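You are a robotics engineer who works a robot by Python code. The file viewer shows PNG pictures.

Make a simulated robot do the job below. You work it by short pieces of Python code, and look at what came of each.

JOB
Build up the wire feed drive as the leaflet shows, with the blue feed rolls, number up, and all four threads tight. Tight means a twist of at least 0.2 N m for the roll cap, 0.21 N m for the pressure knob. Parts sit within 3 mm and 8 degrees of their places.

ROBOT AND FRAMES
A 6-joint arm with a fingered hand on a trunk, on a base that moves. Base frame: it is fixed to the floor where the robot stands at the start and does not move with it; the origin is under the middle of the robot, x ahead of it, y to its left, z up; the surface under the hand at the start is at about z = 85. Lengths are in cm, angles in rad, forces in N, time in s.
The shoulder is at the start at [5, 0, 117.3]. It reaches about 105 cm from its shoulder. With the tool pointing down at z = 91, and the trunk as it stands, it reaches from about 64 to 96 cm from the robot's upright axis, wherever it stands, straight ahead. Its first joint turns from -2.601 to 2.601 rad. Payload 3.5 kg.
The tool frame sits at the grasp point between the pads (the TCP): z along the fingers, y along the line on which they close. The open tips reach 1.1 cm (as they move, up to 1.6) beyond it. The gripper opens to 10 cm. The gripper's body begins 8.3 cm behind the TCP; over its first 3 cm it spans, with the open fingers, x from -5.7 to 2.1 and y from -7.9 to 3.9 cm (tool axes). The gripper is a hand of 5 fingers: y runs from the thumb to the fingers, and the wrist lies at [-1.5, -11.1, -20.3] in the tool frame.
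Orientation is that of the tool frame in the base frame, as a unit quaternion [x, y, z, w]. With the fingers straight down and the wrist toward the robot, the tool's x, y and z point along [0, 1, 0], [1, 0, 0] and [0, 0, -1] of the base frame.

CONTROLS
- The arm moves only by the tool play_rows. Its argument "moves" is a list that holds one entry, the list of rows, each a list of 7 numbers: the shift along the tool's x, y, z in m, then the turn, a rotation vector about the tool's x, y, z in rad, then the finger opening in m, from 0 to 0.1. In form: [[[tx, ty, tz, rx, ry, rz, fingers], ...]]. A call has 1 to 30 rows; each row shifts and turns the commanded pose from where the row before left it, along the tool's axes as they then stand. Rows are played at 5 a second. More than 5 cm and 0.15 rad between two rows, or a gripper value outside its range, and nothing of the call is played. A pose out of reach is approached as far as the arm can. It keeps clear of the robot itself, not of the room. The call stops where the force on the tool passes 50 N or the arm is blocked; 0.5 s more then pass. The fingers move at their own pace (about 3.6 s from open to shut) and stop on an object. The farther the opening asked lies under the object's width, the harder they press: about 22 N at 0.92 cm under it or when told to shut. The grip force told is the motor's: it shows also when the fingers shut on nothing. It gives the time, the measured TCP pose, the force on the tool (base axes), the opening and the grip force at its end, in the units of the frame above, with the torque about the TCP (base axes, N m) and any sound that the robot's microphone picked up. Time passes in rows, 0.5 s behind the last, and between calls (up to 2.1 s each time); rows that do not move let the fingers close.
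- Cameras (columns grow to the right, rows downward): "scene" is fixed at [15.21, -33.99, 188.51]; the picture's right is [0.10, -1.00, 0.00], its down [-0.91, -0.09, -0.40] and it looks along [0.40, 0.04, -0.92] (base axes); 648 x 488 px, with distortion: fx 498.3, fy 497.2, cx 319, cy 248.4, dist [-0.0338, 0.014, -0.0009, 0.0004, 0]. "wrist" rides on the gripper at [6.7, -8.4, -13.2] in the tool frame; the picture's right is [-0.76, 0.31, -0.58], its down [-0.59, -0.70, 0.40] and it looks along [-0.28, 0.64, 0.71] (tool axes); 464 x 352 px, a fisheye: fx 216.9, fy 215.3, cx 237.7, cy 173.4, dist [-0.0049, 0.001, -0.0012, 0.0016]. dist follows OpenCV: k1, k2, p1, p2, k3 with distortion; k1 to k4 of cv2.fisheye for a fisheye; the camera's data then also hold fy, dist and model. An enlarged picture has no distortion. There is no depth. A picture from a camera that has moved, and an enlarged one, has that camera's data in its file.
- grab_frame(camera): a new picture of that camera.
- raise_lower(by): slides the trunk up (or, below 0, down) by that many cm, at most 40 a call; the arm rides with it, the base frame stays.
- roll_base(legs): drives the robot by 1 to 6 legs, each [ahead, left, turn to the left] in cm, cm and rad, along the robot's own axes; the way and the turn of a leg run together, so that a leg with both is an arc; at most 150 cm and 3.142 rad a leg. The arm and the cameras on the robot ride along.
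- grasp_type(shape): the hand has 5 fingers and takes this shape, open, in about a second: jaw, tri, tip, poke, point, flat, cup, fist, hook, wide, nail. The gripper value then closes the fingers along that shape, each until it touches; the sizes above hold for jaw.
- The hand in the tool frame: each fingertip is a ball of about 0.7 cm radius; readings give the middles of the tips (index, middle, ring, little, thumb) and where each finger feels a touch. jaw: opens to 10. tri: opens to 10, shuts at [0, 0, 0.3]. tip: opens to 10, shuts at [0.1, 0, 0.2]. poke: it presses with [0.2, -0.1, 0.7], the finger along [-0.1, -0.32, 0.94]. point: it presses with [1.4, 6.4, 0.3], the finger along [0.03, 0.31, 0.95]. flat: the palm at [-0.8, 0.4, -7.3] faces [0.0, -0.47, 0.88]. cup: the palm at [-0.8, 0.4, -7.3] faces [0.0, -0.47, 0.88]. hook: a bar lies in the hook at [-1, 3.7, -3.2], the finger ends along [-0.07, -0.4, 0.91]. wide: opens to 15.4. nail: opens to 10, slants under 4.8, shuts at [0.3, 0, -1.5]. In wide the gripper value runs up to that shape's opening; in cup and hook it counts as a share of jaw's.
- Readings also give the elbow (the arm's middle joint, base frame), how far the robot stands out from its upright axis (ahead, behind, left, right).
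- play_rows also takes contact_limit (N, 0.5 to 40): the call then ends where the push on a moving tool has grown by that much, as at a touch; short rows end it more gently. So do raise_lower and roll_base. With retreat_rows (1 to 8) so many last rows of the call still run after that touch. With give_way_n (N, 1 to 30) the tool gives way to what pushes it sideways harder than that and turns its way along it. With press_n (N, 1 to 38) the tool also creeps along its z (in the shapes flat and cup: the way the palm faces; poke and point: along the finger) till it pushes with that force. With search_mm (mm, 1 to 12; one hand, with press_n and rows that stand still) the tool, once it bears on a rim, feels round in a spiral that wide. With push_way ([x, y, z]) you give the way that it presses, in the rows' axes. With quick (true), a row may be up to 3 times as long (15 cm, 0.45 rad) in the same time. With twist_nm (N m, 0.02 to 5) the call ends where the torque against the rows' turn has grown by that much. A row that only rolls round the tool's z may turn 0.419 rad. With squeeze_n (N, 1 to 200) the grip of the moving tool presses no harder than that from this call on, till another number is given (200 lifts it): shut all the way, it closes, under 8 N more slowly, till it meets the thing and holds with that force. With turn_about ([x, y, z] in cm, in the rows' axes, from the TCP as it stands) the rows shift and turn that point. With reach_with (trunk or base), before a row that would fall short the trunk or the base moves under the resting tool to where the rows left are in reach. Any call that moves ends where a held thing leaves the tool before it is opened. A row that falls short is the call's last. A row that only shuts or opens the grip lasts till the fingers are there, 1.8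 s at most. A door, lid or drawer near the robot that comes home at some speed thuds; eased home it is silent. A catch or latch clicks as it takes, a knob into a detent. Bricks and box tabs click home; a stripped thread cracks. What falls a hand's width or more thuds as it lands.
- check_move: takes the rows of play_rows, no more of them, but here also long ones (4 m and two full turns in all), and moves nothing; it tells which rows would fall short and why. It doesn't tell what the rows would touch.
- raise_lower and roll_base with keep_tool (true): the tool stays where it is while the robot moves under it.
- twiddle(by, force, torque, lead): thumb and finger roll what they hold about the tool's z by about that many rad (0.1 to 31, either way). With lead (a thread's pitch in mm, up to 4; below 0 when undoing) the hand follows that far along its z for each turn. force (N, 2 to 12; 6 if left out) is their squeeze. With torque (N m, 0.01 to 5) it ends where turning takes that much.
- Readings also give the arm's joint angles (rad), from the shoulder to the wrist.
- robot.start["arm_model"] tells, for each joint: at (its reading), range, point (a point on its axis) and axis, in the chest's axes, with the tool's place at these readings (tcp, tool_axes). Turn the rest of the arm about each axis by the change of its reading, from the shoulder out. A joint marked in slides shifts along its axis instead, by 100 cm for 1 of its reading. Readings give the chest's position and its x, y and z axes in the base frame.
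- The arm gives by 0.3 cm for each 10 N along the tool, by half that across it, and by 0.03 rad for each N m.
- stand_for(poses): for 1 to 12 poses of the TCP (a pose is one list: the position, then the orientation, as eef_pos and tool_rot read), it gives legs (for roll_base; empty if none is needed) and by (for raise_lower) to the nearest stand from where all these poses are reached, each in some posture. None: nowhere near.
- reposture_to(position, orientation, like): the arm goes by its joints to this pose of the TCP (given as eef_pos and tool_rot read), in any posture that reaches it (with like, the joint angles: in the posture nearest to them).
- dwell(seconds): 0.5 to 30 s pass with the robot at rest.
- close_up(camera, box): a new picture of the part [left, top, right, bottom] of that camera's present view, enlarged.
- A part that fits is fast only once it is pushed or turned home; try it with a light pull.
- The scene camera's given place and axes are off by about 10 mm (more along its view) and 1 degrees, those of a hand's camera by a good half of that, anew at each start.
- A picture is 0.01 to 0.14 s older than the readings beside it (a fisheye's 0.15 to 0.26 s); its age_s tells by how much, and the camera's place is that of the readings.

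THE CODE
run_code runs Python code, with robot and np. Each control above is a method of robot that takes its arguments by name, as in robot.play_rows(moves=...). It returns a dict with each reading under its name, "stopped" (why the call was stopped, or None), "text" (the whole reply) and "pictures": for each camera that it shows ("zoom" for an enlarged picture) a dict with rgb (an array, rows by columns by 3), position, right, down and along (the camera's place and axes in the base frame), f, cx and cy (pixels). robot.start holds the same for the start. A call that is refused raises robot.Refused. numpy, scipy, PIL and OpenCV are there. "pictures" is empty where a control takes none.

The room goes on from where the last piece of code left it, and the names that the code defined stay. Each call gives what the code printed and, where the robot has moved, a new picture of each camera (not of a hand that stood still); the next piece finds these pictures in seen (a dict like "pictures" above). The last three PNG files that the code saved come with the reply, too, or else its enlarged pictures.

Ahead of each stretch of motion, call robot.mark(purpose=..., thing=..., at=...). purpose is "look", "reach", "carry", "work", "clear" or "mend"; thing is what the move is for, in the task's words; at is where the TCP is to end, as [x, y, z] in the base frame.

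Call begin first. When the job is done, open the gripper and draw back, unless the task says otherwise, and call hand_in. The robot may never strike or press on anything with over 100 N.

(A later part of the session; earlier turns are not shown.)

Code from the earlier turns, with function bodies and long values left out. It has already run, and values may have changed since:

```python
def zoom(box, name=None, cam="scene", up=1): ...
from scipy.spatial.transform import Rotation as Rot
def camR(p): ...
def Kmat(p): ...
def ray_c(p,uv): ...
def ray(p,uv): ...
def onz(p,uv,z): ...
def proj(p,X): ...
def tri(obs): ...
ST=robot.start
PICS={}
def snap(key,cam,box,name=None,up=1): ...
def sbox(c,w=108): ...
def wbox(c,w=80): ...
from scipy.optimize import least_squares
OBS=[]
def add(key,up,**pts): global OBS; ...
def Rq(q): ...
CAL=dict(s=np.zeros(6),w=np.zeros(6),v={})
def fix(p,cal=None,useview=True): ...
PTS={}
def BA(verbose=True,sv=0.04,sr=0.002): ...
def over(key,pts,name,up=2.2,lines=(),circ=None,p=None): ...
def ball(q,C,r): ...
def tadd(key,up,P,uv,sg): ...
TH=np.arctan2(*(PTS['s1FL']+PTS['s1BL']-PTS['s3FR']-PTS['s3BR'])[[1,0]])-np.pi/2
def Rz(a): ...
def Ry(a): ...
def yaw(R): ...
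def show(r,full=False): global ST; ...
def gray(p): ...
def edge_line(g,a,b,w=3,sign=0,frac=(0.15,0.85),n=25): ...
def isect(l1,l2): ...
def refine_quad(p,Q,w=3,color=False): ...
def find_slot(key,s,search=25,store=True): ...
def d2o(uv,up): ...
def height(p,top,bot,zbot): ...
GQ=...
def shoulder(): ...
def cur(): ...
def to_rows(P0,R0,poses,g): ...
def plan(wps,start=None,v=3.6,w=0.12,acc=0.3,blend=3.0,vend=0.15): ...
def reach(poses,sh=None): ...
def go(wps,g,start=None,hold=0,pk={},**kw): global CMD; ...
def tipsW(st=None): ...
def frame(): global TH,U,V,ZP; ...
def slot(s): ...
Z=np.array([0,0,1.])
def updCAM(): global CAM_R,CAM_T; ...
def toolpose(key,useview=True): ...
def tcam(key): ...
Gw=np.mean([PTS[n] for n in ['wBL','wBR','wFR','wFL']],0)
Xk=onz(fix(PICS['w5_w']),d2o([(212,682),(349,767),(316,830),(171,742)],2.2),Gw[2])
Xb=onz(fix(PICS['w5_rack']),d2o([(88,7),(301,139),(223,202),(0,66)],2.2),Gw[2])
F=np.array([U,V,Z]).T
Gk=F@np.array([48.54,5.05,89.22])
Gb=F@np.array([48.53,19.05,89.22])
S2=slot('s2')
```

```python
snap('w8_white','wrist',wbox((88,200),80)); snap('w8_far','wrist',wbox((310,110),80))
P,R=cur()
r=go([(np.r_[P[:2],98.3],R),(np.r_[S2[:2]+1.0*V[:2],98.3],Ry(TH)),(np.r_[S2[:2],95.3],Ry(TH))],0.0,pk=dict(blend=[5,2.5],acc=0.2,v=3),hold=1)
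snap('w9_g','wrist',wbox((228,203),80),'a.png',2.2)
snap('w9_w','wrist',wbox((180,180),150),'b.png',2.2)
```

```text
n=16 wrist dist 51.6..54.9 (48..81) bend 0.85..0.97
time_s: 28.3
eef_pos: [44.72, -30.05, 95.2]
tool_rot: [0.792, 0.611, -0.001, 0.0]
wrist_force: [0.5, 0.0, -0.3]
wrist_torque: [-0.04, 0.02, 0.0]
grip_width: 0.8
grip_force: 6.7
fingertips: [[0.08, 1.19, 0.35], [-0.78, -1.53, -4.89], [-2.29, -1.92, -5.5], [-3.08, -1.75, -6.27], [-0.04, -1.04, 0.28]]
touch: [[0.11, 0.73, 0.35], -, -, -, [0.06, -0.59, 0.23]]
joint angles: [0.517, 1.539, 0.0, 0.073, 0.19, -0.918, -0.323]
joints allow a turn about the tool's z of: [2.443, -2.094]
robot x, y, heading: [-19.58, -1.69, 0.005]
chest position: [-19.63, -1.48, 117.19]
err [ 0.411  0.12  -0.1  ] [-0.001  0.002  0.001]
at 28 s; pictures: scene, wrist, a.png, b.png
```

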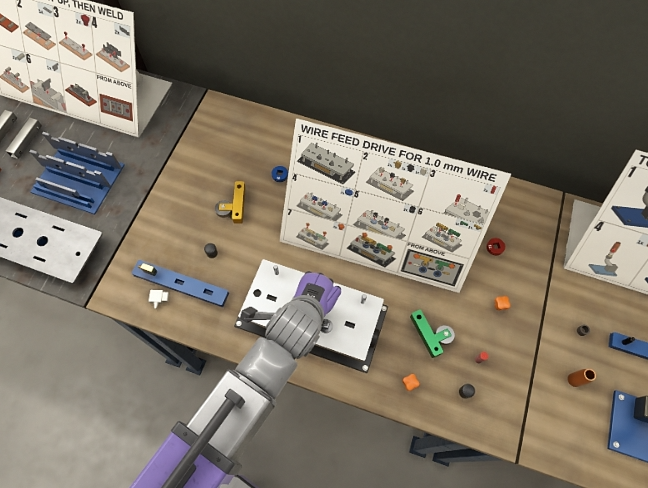

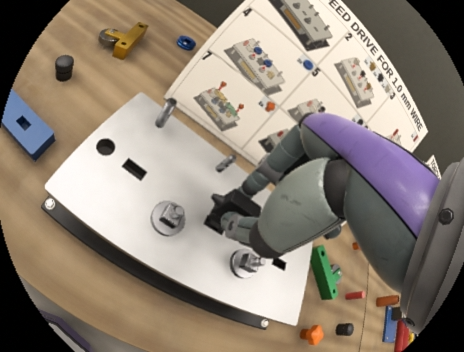

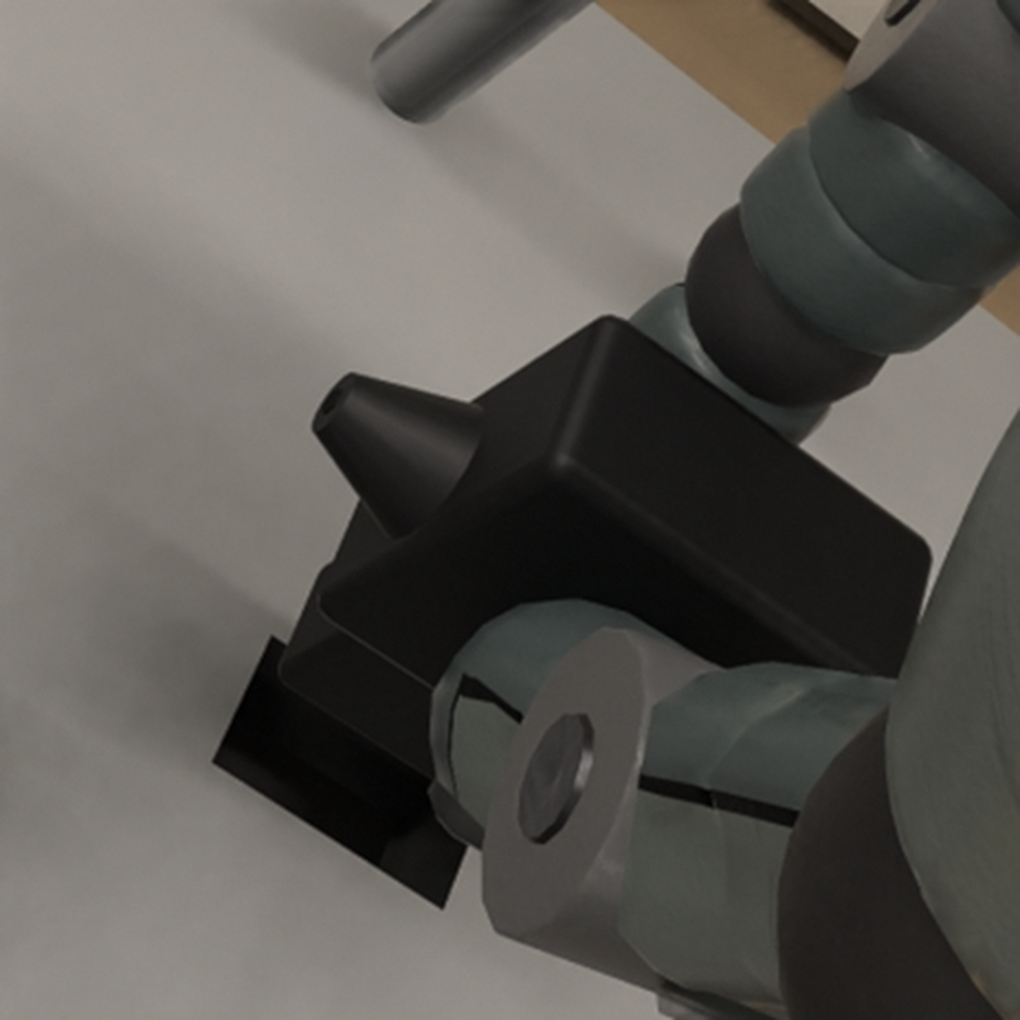

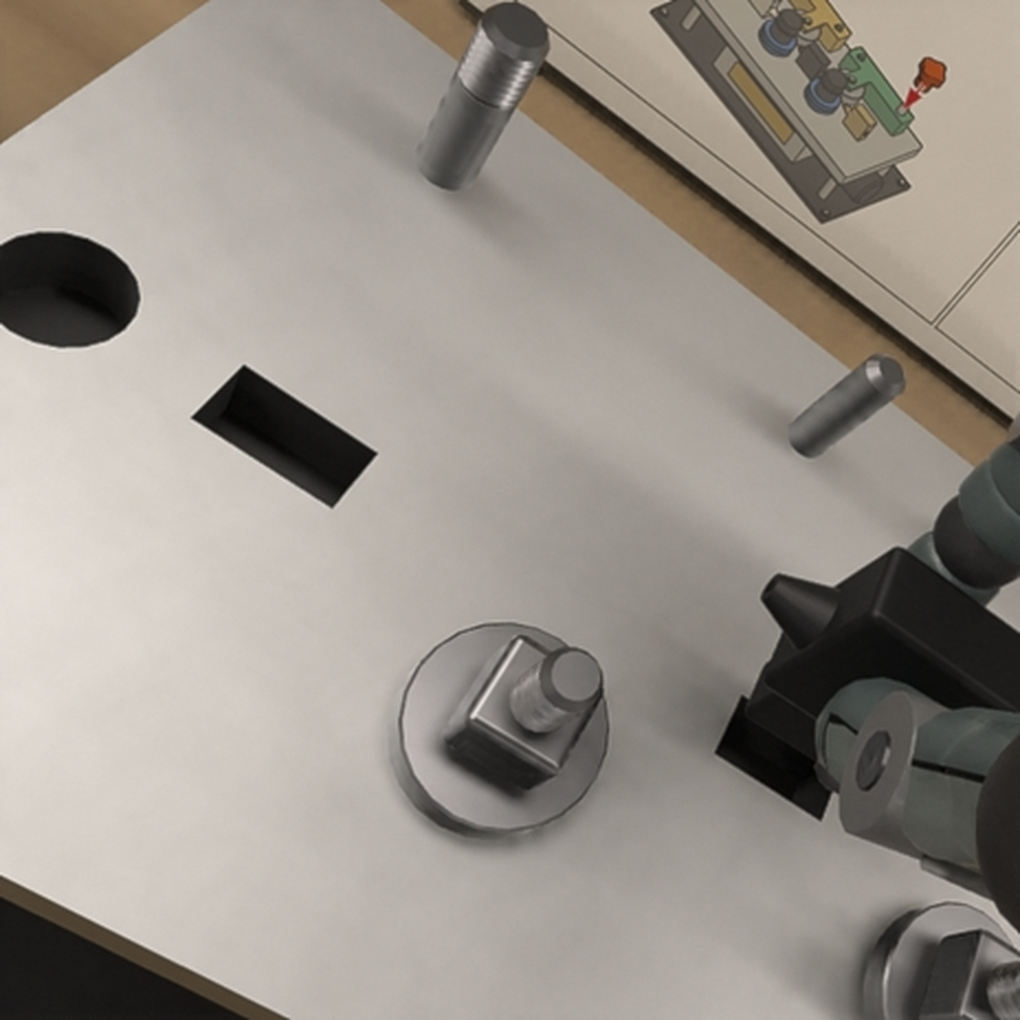

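```python
add('w9_g',2.2,s2BL=(272,635),s2FL=(212,762),s2FR=(443,910))
add('w9_w',2.2,shL=(576,675),studL=(516,29),pinL=(890,372)); find_slot('w9_w','s1')
snap('w9_r','wrist',wbox((310,285),130),'b.png',2.2)
snap('s_rack2','scene',sbox((180,290)),'c.png',1.7)
BA(sv=0.08); frame(); updCAM()
GL,GW,GH=2.7,1.22,2.65
def box(L,W,z0,z1): # part frame as the tool's: x left, y back, z down
    c=[(L/2,W/2),(-L/2,W/2),(-L/2,-W/2),(L/2,-W/2)]
    A=np.array([[x,y,z0] for x,y in c]);B=np.array([[x,y,z1] for x,y in c])
    return A,B,[A[[0,1,2,3,0]],B[[0,1,2,3,0]]]+[np.array([a,b]) for a,b in zip(A,B)]
gA,gB,gE=box(GL,GW,0,GH); tA,tB,tE=box(1.98,0.98,GH,GH+1.2)
GM=dict(BL=gA[0],BR=gA[1],FR=gA[2],FL=gA[3],bFL=gB[3],bBL=gB[0],bFR=gB[2],tFL=tB[3],tFR=tB[2],tBL=tB[0])
def fitpose(q,model,obs,p0,R0,sp,sr,up=2.2,spx=1.5):
    M=np.array([model[k] for k in obs]); uv=d2o(list(obs.values()),up)
    def f(x):
        R=Rot.from_rotvec(x[3:]).as_matrix()@R0
        return np.r_[((proj(q,M@R.T+p0+x[:3])-uv)/spx).ravel(),x[:3]/sp,x[3:]/sr]
    s=least_squares(f,np.zeros(6)); print('fit px',(s.fun[:-6]*spx).round(1),'d',s.x)
    return p0+s.x[:3],Rot.from_rotvec(s.x[3:]).as_matrix()@R0
for k in('w6_g','w7_g','w8_g'):
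    P,R=toolpose(k); print(k,R.T@(Gk-P),R.T@(Gk-PICS[k]['eef']))
pg,Rg=fitpose(tcam('w7_g'),GM,dict(BL=(611,311),BR=(938,548),FL=(560,464),bFL=(319,612)),np.array([0,0.05,-0.77]),np.eye(3),[.3,.3,.03],0.03)
pg,Rg=fitpose(tcam('w9_g'),GM,dict(BL=(609,310),BR=(936,546),FL=(558,463),bFL=(315,608),tFL=(274,678)),np.array([0,0.05,-0.77]),np.eye(3),[.3,.3,.03],0.03)
P,R=toolpose('w9_g'); tab=P+R@(pg+Rg@[0,0,GH+1.2]); print('tool',P,'tab-slot (u,v,z)',(tab-slot('s2'))@F)
over('w9_g',[],'a.png',lines=[P+(pg+E@Rg.T)@R.T for E in gE+tE])
```

```text
w9_w s1 [140.5  -1.    2. ] [[-1.5, 1.6], [-1.6, 1.3], [-1.6, 1.5], [-1.7, 1.6]]
w0_plR rms 0.029 [('pinR', np.float64(0.073))]
w0_plate rms 0.04 [('studL', np.float64(0.069))]
tool w0_green [0.63 5.46 0.05] [-0.065  0.063  0.009]
tool w0_cap [-1.06  5.73  0.47] [-0.094  0.005  0.011]
tool w0_cap [-2.76  5.73  0.03] [-0.023  0.078  0.003]
tool w0_thumb [ 0.   -5.83  0.26] [ 0.037  0.095 -0.046]
tool w2_g [0.85 2.72 0.4 ] [ 0.024 -0.114  0.003]
tool w2_g [-0.89  2.75  0.41] [ 0.026 -0.04   0.001]
tool w2_g [ 0.   -2.86  0.3 ] [ 0.046  0.023 -0.005]
cost 33.257374808429574
scene [-0.662 -0.211 -1.055  0.003  0.016  0.011] [0.323 0.324 0.275 0.003 0.003 0.002]
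wrist [-0.126  0.537  0.471 -0.001  0.002  0.005] [0.058 0.067 0.221 0.002 0.002 0.002]
view 10.8 [-0.037  0.004 -0.049  0.     0.001  0.001]
view 12.6 [-0.022  0.036 -0.005 -0.    -0.001  0.   ]
view 16.5 [ 0.035 -0.03   0.019  0.     0.001  0.   ]
view 28.3 [-0.006 -0.022  0.079  0.001 -0.001 -0.   ]
TH -14.779361625825445 ZP 91.3628639217131
CAM_T [  6.74   -8.471 -13.25 ] [0.096 0.06  0.109] 10
w6_g [-0.118 -0.061 -0.775] [-0.194 -0.049 -0.89 ]
w7_g [-0.097 -0.049 -0.937] [-0.205  0.026 -0.66 ]
w8_g [ 0.009 -0.026  2.327] [0.174 0.045 2.28 ]
fit px [ 1.2  0.2 -1.5 -0.2 -1.2  0.6  1.3 -0.5] d [-0.085  0.158 -0.014  0.061  0.002 -0.006]
fit px [ 1.2 -0.2 -2.   0.1 -1.1  0.5  1.3  0.2  0.3 -0.4] d [-0.065  0.154 -0.017  0.061  0.008 -0.009]
tool [ 44.73  -30.086  95.169] tab-slot (u,v,z) [0.36  0.159 0.75 ]
at 28 s; pictures: b.png, c.png, a.png
```

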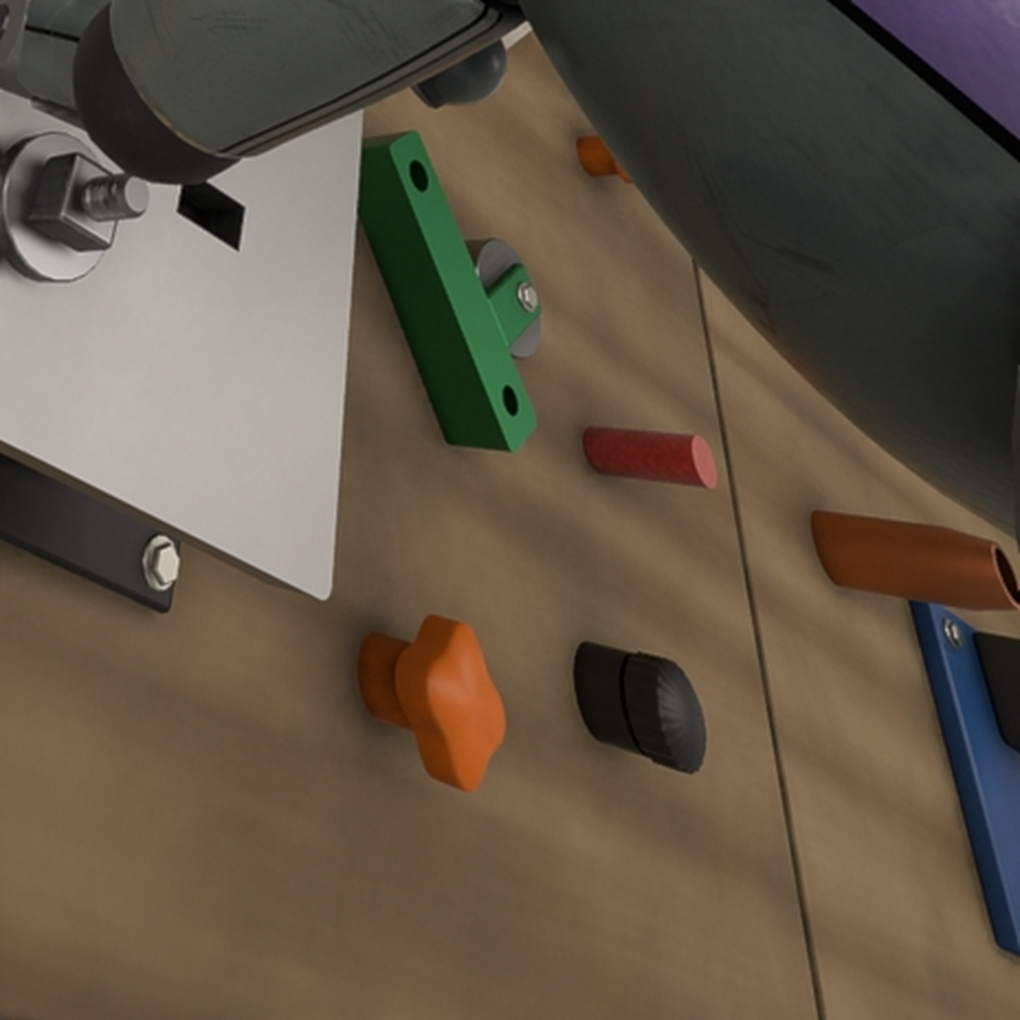

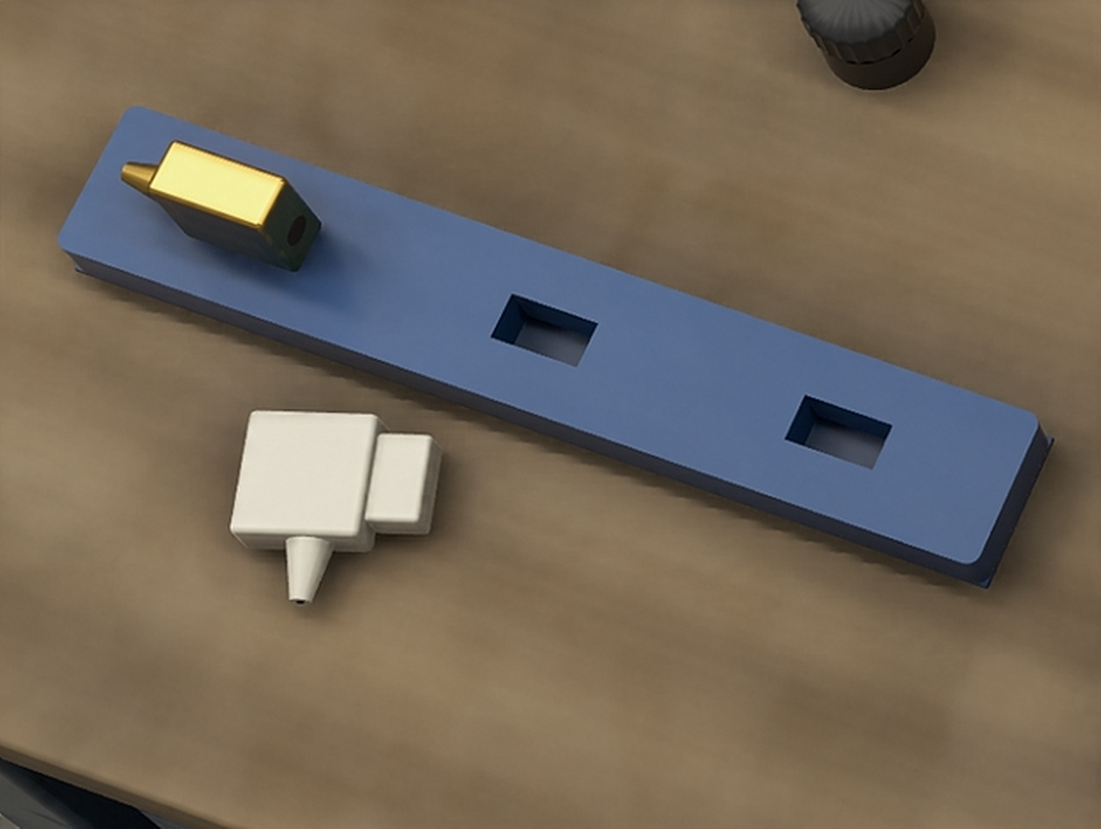

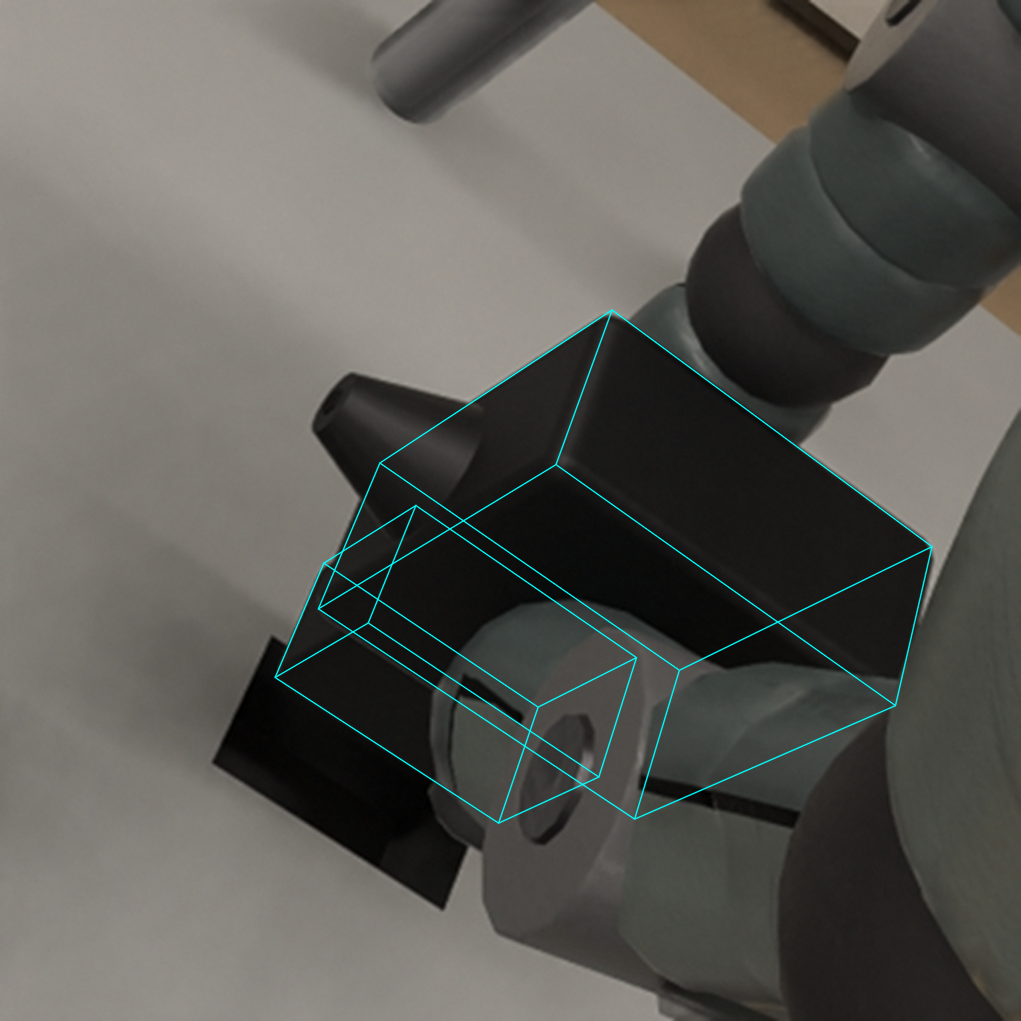

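```python
def tool_for(pt_world,R_part_world,pt_tool,R_part_tool):
    R=R_part_world@R_part_tool.T
    return pt_world-R@pt_tool,R
tabT=pg+Rg@[0,0,GH+1.2]
Rg_use=Rot.from_rotvec(Rot.from_matrix(Rg).as_rotvec()*0.8).as_matrix()
tgt=tool_for(slot('s2')+0.22*Z,Ry(TH),tabT,Rg_use)
r=go([tgt],0.0,start=toolpose('w9_g'),pk=dict(v=0.4,w=0.03),hold=1)
snap('w10_g','wrist',wbox((228,203),80),'a.png',2.2)
snap('w10_w','wrist',wbox((135,165),80)); find_slot('w10_w','s1')
```

```text
n=6 wrist dist 54.0..55.2 (48..81) bend 0.85..0.91
time_s: 29.5
eef_pos: [43.97, -30.02, 94.55]
tool_rot: [0.795, 0.607, 0.015, 0.019]
wrist_force: [-0.2, -0.2, -0.4]
wrist_torque: [0.0, 0.01, 0.01]
grip_width: 0.8
grip_force: 6.8
fingertips: [[0.08, 1.19, 0.35], [-0.78, -1.53, -4.89], [-2.29, -1.92, -5.5], [-3.08, -1.75, -6.27], [-0.04, -1.04, 0.28]]
touch: [[0.17, 0.75, 0.3], -, -, -, [0.04, -0.55, 0.3]]
joint angles: [0.525, 1.518, 0.0, 0.058, 0.218, -0.852, -0.344]
joints allow a turn about the tool's z of: [2.618, -2.269]
robot x, y, heading: [-19.58, -1.69, 0.005]
chest position: [-19.63, -1.48, 117.19]
err [-0.231  0.07  -0.086] [ 0.007 -0.002 -0.002]
w10_w s1 [134.   6.   3.] [[5.6, 2.0], [6.2, 2.4], [6.1, 3.1], [4.9, 2.5]]
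at 30 s; pictures: scene, wrist, a.png
```

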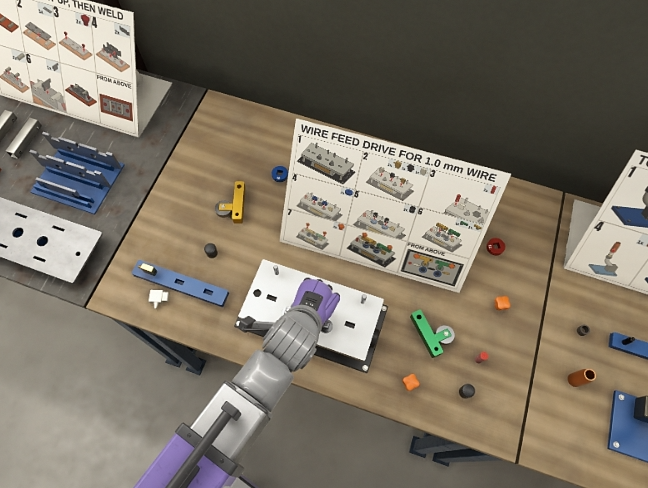

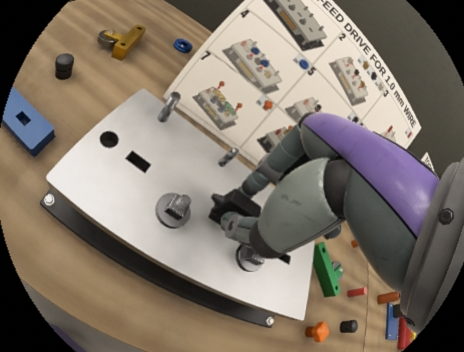

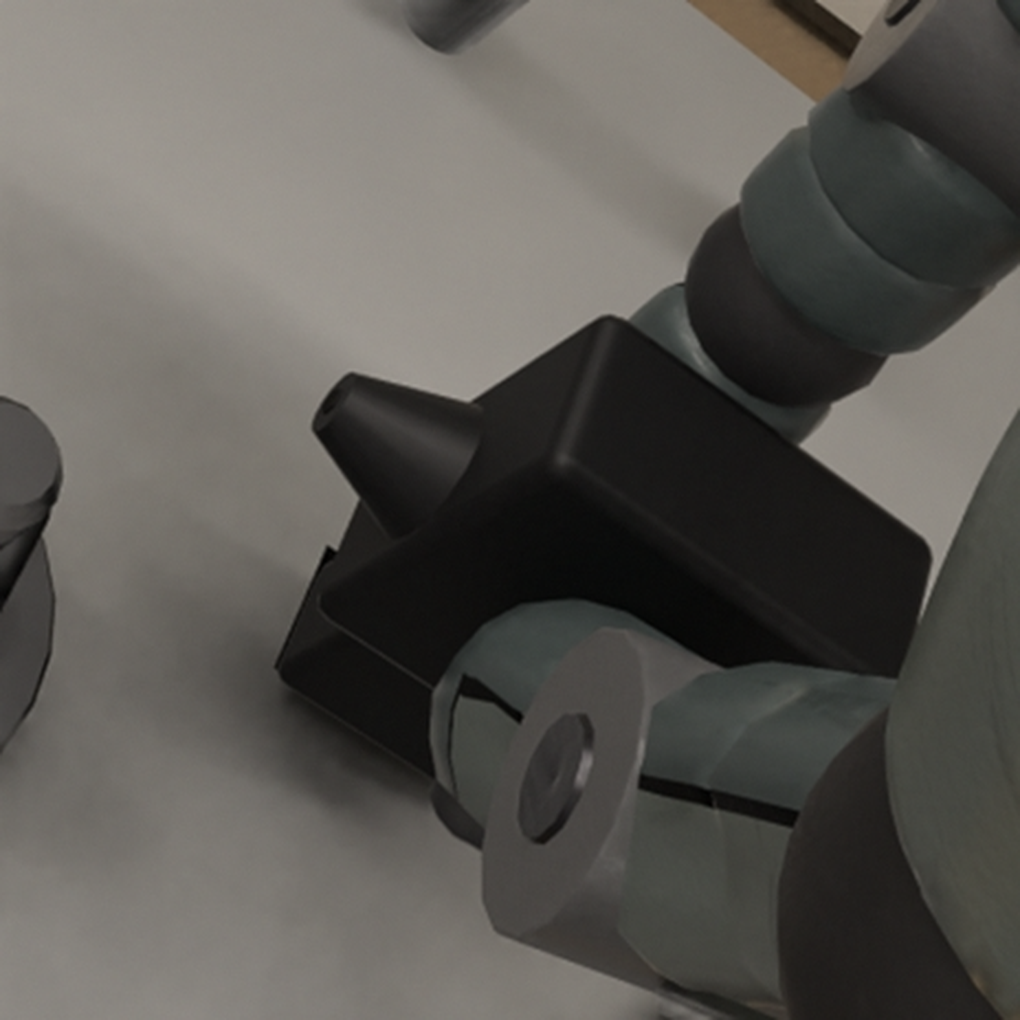

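```python
r=robot.grab_frame(camera='wrist'); print(r['text']); print(r['pictures']['wrist']['position'],PICS['w10_g']['position'])
snap('w10b_g','wrist',wbox((228,203),80),'a.png',2.2)
def locate(t,sv=0.09,sr=0.0015):
    ob=[o for o in OBS if PICS[o[0]]['cam']=='wrist' and PICS[o[0]]['t']==t and o[1] in PTS]
    def f(x):
        cal=dict(CAL); cal['v']={t:x}; out=[]
        for k,n,uv in ob:
            q=fix(PICS[k],cal); c=(PTS[n]-q['position'])@camR(q); d=np.linalg.norm(c)
            out.append((c/d-ray_c(q,uv)[0])*d/np.hypot(0.012,d*0.0007))
        return np.r_[np.ravel(out),x/[sv,sv,sv,sr,sr,sr]]
    s=least_squares(f,np.zeros(6),loss='soft_l1',f_scale=2); CAL['v'][t]=s.x; print('view',t,s.x,'cost',round(s.cost,1),len(ob))
add('w10_g',2.2,s2BL=(327,546),s2FL=(274,667))
locate(PICS['w10_g']['t'])
P,R=toolpose('w10_g'); print('tool',P,'tab-slot (u,v,z)',(P+R@tabT-slot('s2'))@F)
```

```text
taken
[ 36.91 -21.19 107.52] [ 36.91 -21.19 107.52]
view 29.5 [ 0.059  0.096 -0.089 -0.     0.    -0.   ] cost 1.9 6
tool [ 44.001 -29.977  94.61 ] tab-slot (u,v,z) [-0.22   0.081  0.193]
at 30 s; pictures: a.png
```

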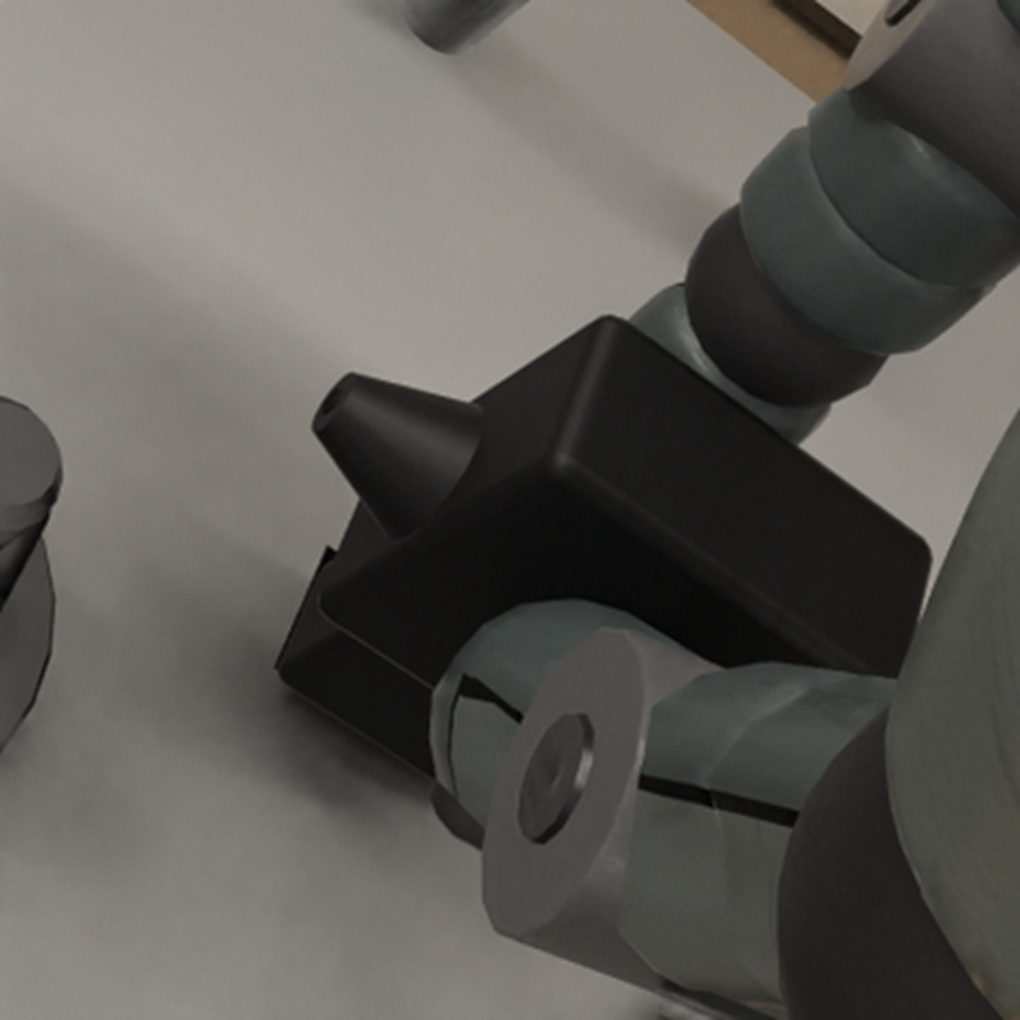

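```python
def wrows(steps,g,R=None):
    R=cur()[1] if R is None else R
    return [[*map(float,R.T@(F@np.array(s,float))/100),0,0,0,g/100] for s in steps]
F=np.array([U,V,Z]).T
r=show(robot.play_rows(moves=[wrows([(0.2,-0.08,0),(0,0,0),(0,0,-0.1),(0,0,-0.15),(0,0,-0.15),(0,0,-0.15)],0)],contact_limit=2.5))
snap('w11_g','wrist',wbox((228,203),80),'a.png',2.2)
snap('w11_w','wrist',wbox((135,165),80)); find_slot('w11_w','s1'); locate(ST['time_s'])
P,R=toolpose('w11_g'); print('tool',P,'tab-slot (u,v,z)',(P+R@tabT-slot('s2'))@F)
```

```text
time_s: 31.0
eef_pos: [44.17, -30.17, 94.35]
tool_rot: [0.795, 0.607, 0.015, 0.019]
wrist_force: [0.3, -0.1, -0.2]
wrist_torque: [0.02, -0.06, 0.0]
grip_width: 0.81
grip_force: 6.8
fingertips: [[0.08, 1.19, 0.35], [-0.78, -1.53, -4.89], [-2.29, -1.92, -5.5], [-3.08, -1.75, -6.27], [-0.07, -1.05, 0.2]]
touch: [[0.13, 0.67, 0.28], -, -, -, [-0.05, -0.67, 0.29]]
joint angles: [0.527, 1.511, 0.0, 0.059, 0.22, -0.845, -0.347]
joints allow a turn about the tool's z of: [2.618, -2.269]
robot x, y, heading: [-19.58, -1.69, 0.005]
chest position: [-19.64, -1.47, 117.2]
w11_w s1 [132.7   2.   11. ] [[2.1, 10.2], [2.1, 10.4], [1.8, 11.0], [1.5, 11.1]]
view 31.0 [ 0.154  0.094  0.043  0.    -0.    -0.   ] cost 2.1 4
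tool [ 44.139 -30.106  94.285] tab-slot (u,v,z) [-0.056 -0.006 -0.132]
at 31 s; pictures: scene, wrist, a.png
```

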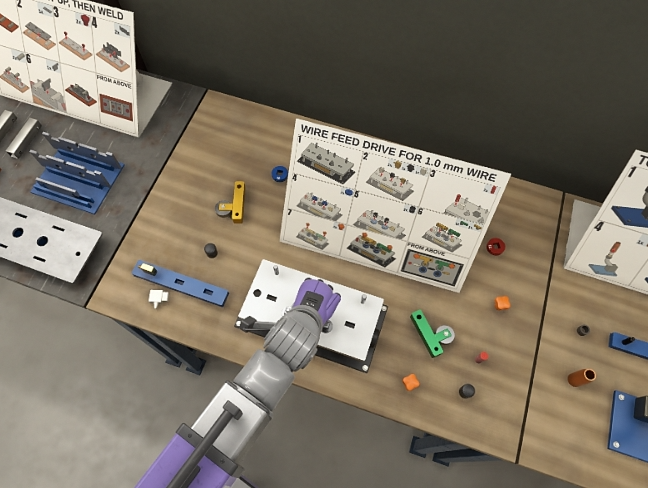

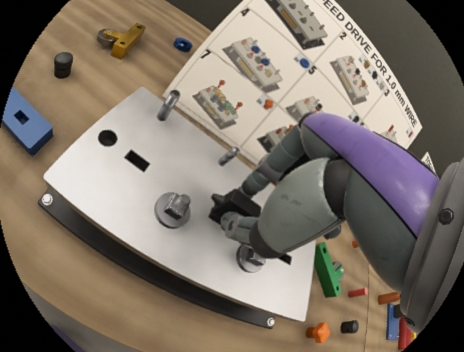

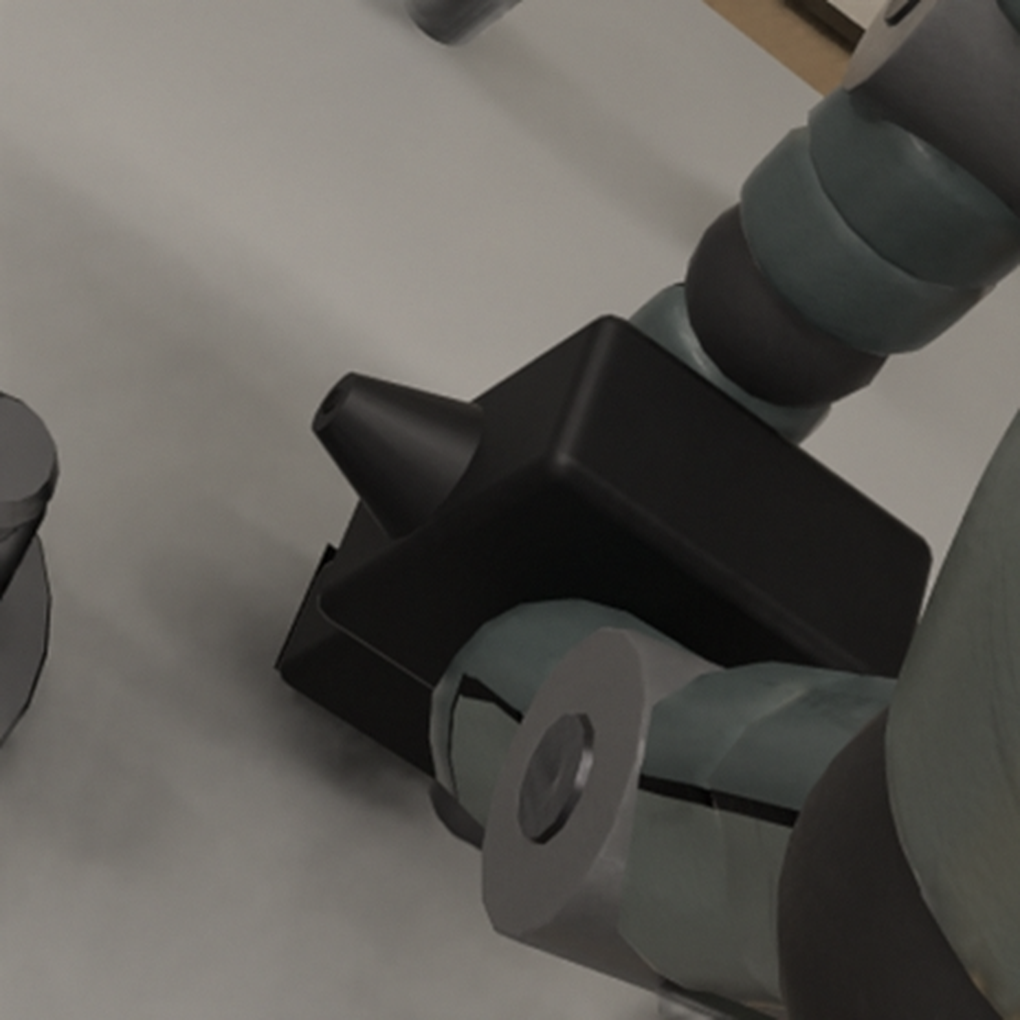

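```python
r=show(robot.play_rows(moves=[wrows([(0.11,0,0.05),(0,0,0),(0,0,-0.1),(0,0,-0.15),(0,0,-0.15),(0,0,0),(0,0,0)],0)],contact_limit=2.5))
snap('w12_g','wrist',wbox((228,203),80),'a.png',2.2)
snap('w12_w','wrist',wbox((135,165),80)); find_slot('w12_w','s1'); locate(ST['time_s'])
P,R=toolpose('w12_g'); print('tool',P,'tab-slot (u,v,z)',(P+R@tabT-slot('s2'))@F)
```

```text
time_s: 32.6
eef_pos: [44.16, -30.06, 93.79]
tool_rot: [0.795, 0.607, 0.015, 0.019]
wrist_force: [-0.3, -0.2, -0.3]
mean force: [-0.19, 0.6, -0.21]
wrist_torque: [0.0, 0.0, -0.03]
grip_width: 0.81
grip_force: 7.4
fingertips: [[0.08, 1.19, 0.35], [-0.78, -1.53, -4.89], [-2.29, -1.92, -5.5], [-3.08, -1.75, -6.27], [-0.01, -1.15, 0.36]]
touch: [[0.09, 0.71, 0.35], -, -, -, [0.0, -0.57, 0.34]]
joint angles: [0.527, 1.501, 0.0, 0.061, 0.222, -0.836, -0.349]
joints allow a turn about the tool's z of: [2.618, -2.269]
robot x, y, heading: [-19.58, -1.69, 0.005]
chest position: [-19.63, -1.48, 117.19]
w12_w s1 [136.8  -5.    4. ] [[-5.2, 3.8], [-4.1, 4.4], [-4.7, 5.2], [-6.4, 4.5]]
view 32.6 [ 0.113 -0.04   0.005 -0.    -0.    -0.   ] cost 1.2 4
tool [ 44.249 -30.13   93.725] tab-slot (u,v,z) [ 0.055 -0.006 -0.692]
at 33 s; pictures: scene, wrist, a.png
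```

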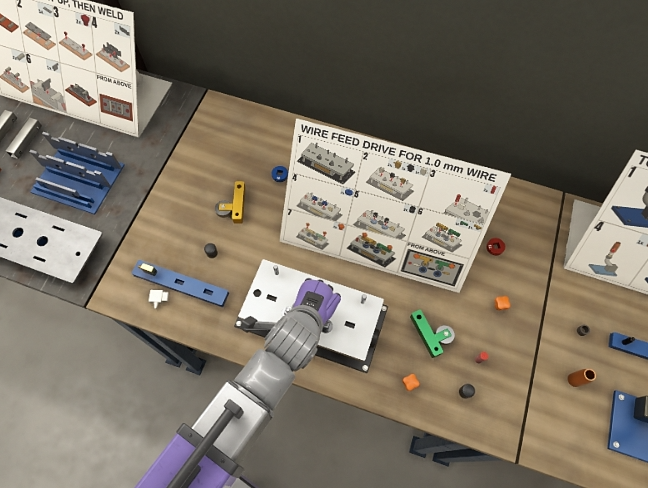

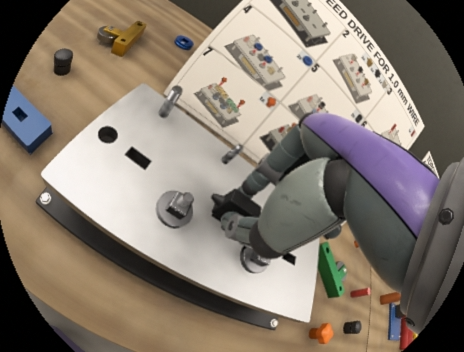

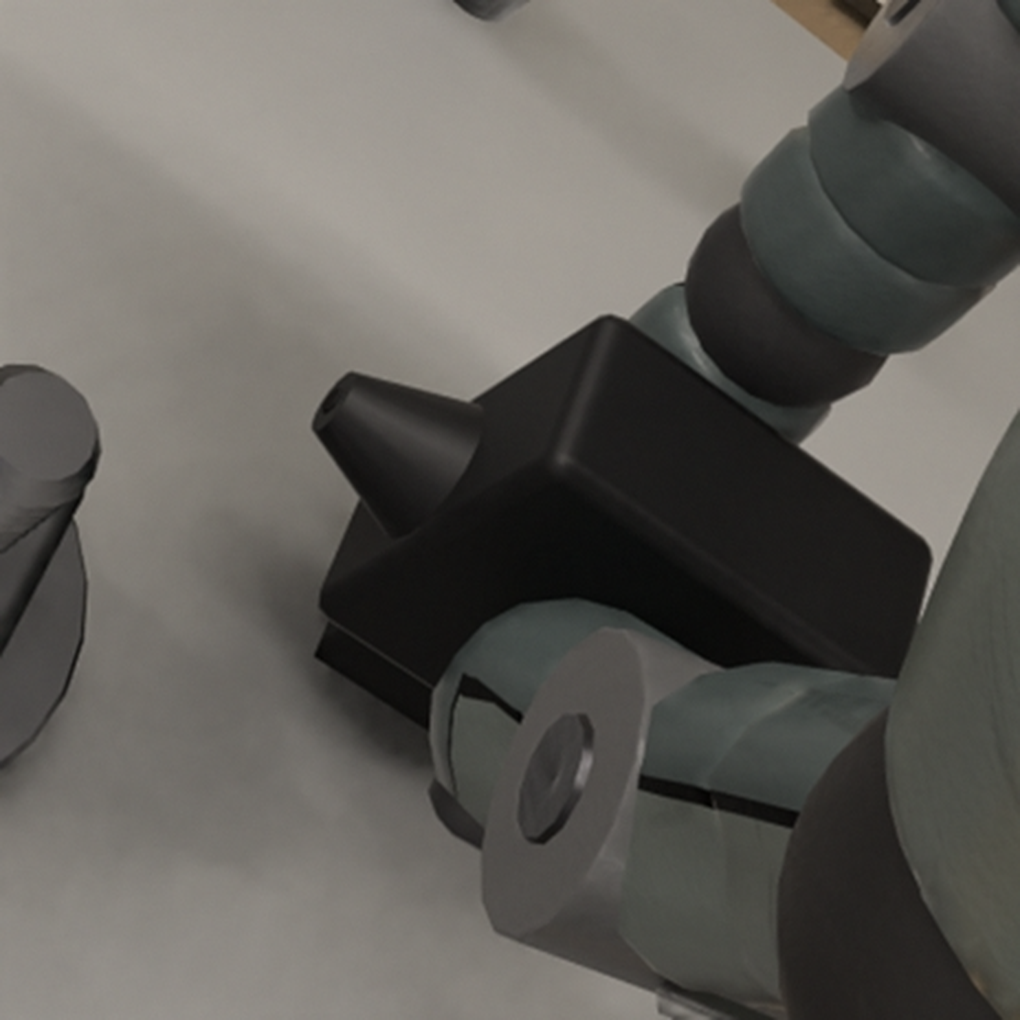

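```python
robot.mark(purpose="work",thing="black wire guide",at=[S2[0],S2[1],93.2])
r=show(robot.play_rows(moves=[wrows([(-0.02,0,-0.2),(-0.02,0,-0.2),(0,0,-0.15),(0,0,-0.1),(0,0,-0.1),(0,0,0),(0,0,0)],0)],contact_limit=4))
snap('w13_g','wrist',wbox((228,203),80),'a.png',2.2)
snap('w13_w','wrist',wbox((140,160),80)); find_slot('w13_w','s1'); locate(ST['time_s'])
P,R=toolpose('w13_g'); print('tool',P,'tab-slot (u,v,z)',(P+R@tabT-slot('s2'))@F)
```

```text
time_s: 34.3
eef_pos: [44.16, -30.23, 93.28]
tool_rot: [0.795, 0.607, 0.014, 0.019]
wrist_force: [-1.2, 0.0, 0.9]
wrist_torque: [0.02, 0.03, 0.01]
grip_width: 0.8
grip_force: 6.9
fingertips: [[0.08, 1.19, 0.35], [-0.78, -1.53, -4.89], [-2.29, -1.92, -5.5], [-3.08, -1.75, -6.27], [0.09, -1.2, 0.28]]
touch: [[0.07, 0.65, 0.23], -, -, -, [0.11, -0.54, 0.28]]
joint angles: [0.525, 1.492, 0.0, 0.061, 0.222, -0.827, -0.351]
joints allow a turn about the tool's z of: [2.618, -2.269]
robot x, y, heading: [-19.58, -1.69, 0.005]
chest position: [-19.65, -1.48, 117.19]
stopped in row 6: the force on the tool changed by as much as was asked; the commanded pose now lies on the row's line, as far along as the tool got
w13_w s1 [135.2   3.    7. ] [[3.2, 7.2], [3.3, 7.2], [3.2, 7.7], [2.8, 7.8]]
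view 34.3 [ 0.094  0.085  0.017  0.    -0.    -0.   ] cost 1.1 4
tool [ 44.252 -30.091  93.185] tab-slot (u,v,z) [ 0.047  0.032 -1.231]
at 34 s; pictures: scene, wrist, a.png
```

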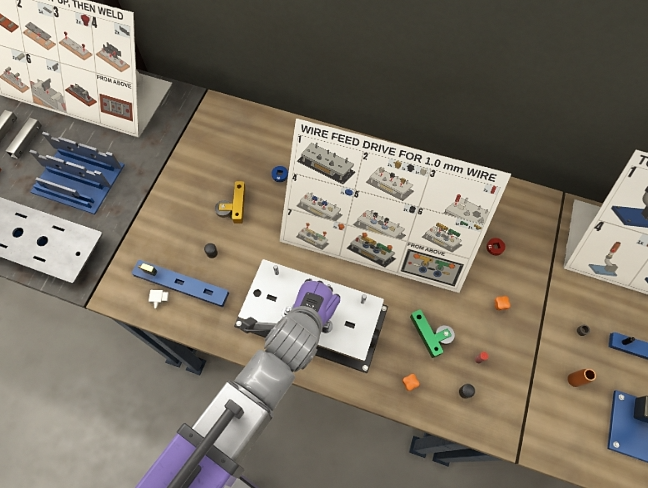

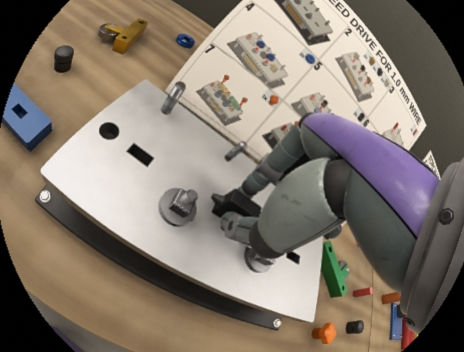

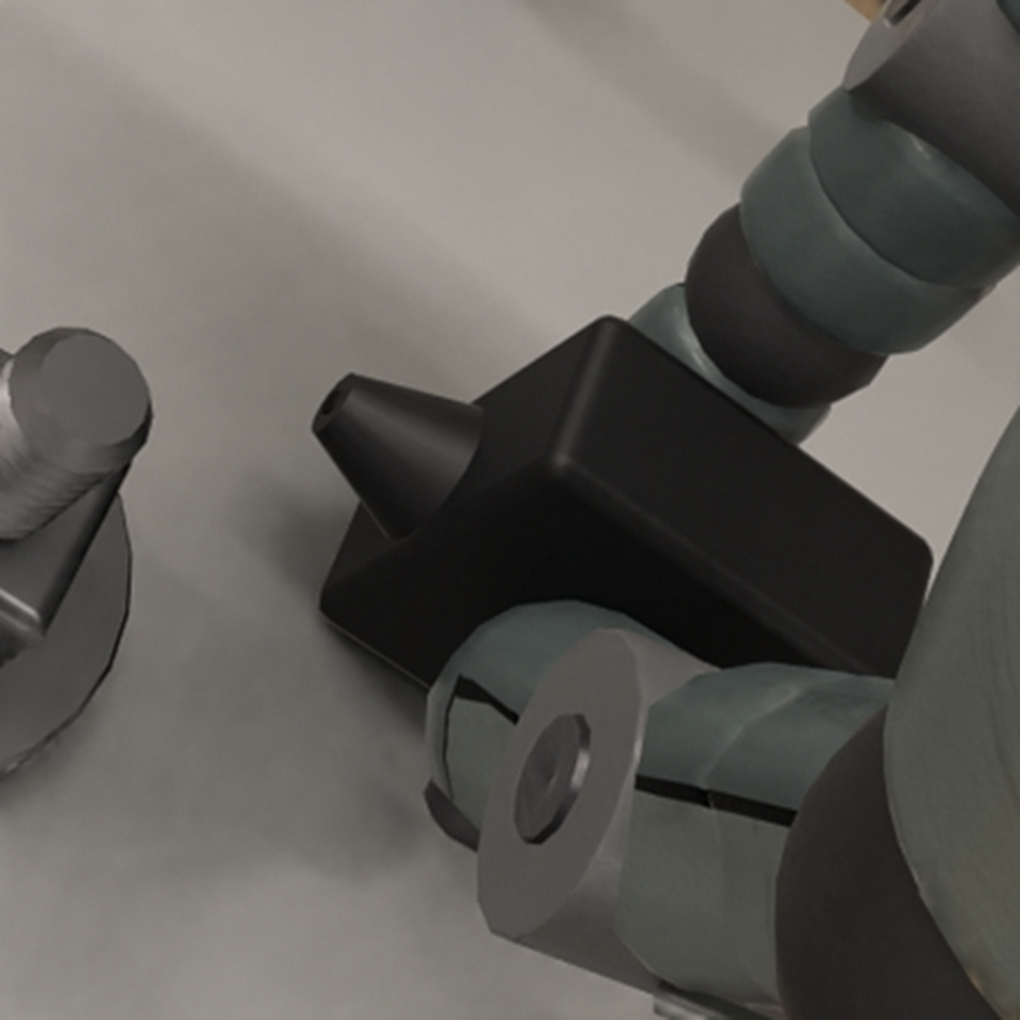

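```python
st=toolpose('w13_g')
robot.mark(purpose="clear",thing="black wire guide",at=list(st[0]+3*Z))
r=robot.play_rows(moves=[[[0,0,0,0,0,0,0.026]]]); print(r['grip_width'],r['time_s'],r['stopped'])
T=Gk*0+Gb-0.8*Z-0.08*U
robot.mark(purpose="reach",thing="brass wire guide",at=list(T))
r=go([(np.r_[st[0][:2],97.5],st[1]),(np.r_[(T-9*V)[:2],96.5],Ry(TH)),(T+4.5*Z,Ry(TH)),(T,Ry(TH))],2.6,start=st,pk=dict(blend=[2.2,5,2.5],acc=0.2,v=3.4),hold=2)
snap('w14_g','wrist',wbox((228,203),80))
over('w14_g',[],'a.png',lines=[Gb+E@Ry(TH).T for E in gE])
snap('s_k','scene',sbox((311,310),80),'b.png',1.5)
```

```text
2.9 36.1 None
n=21 wrist dist 51.6..56.6 (48..81) bend 0.84..0.93
time_s: 41.0
eef_pos: [51.69, 6.02, 88.57]
tool_rot: [0.792, 0.611, 0.002, 0.0]
wrist_force: [-0.5, 0.2, 0.7]
mean force: [0.01, -0.12, -0.11]
wrist_torque: [-0.02, 0.0, 0.01]
grip_width: 2.9
grip_force: 0.0
fingertips: [[-0.04, 1.96, 0.44], [-0.9, -1.03, -3.24], [-2.41, -1.6, -4.15], [-3.34, -1.63, -4.95], [0.02, -2.05, 0.23]]
joint angles: [-0.154, 1.421, 0.0, 0.084, -0.33, -0.841, 0.562]
joints allow a turn about the tool's z of: [2.094, -2.793]
robot x, y, heading: [-19.58, -1.69, 0.005]
chest position: [-19.57, -1.48, 117.32]
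err [-0.015 -0.056  0.15 ] [ 0.002 -0.003  0.001]
at 41 s; pictures: scene, wrist, a.png, b.png
```

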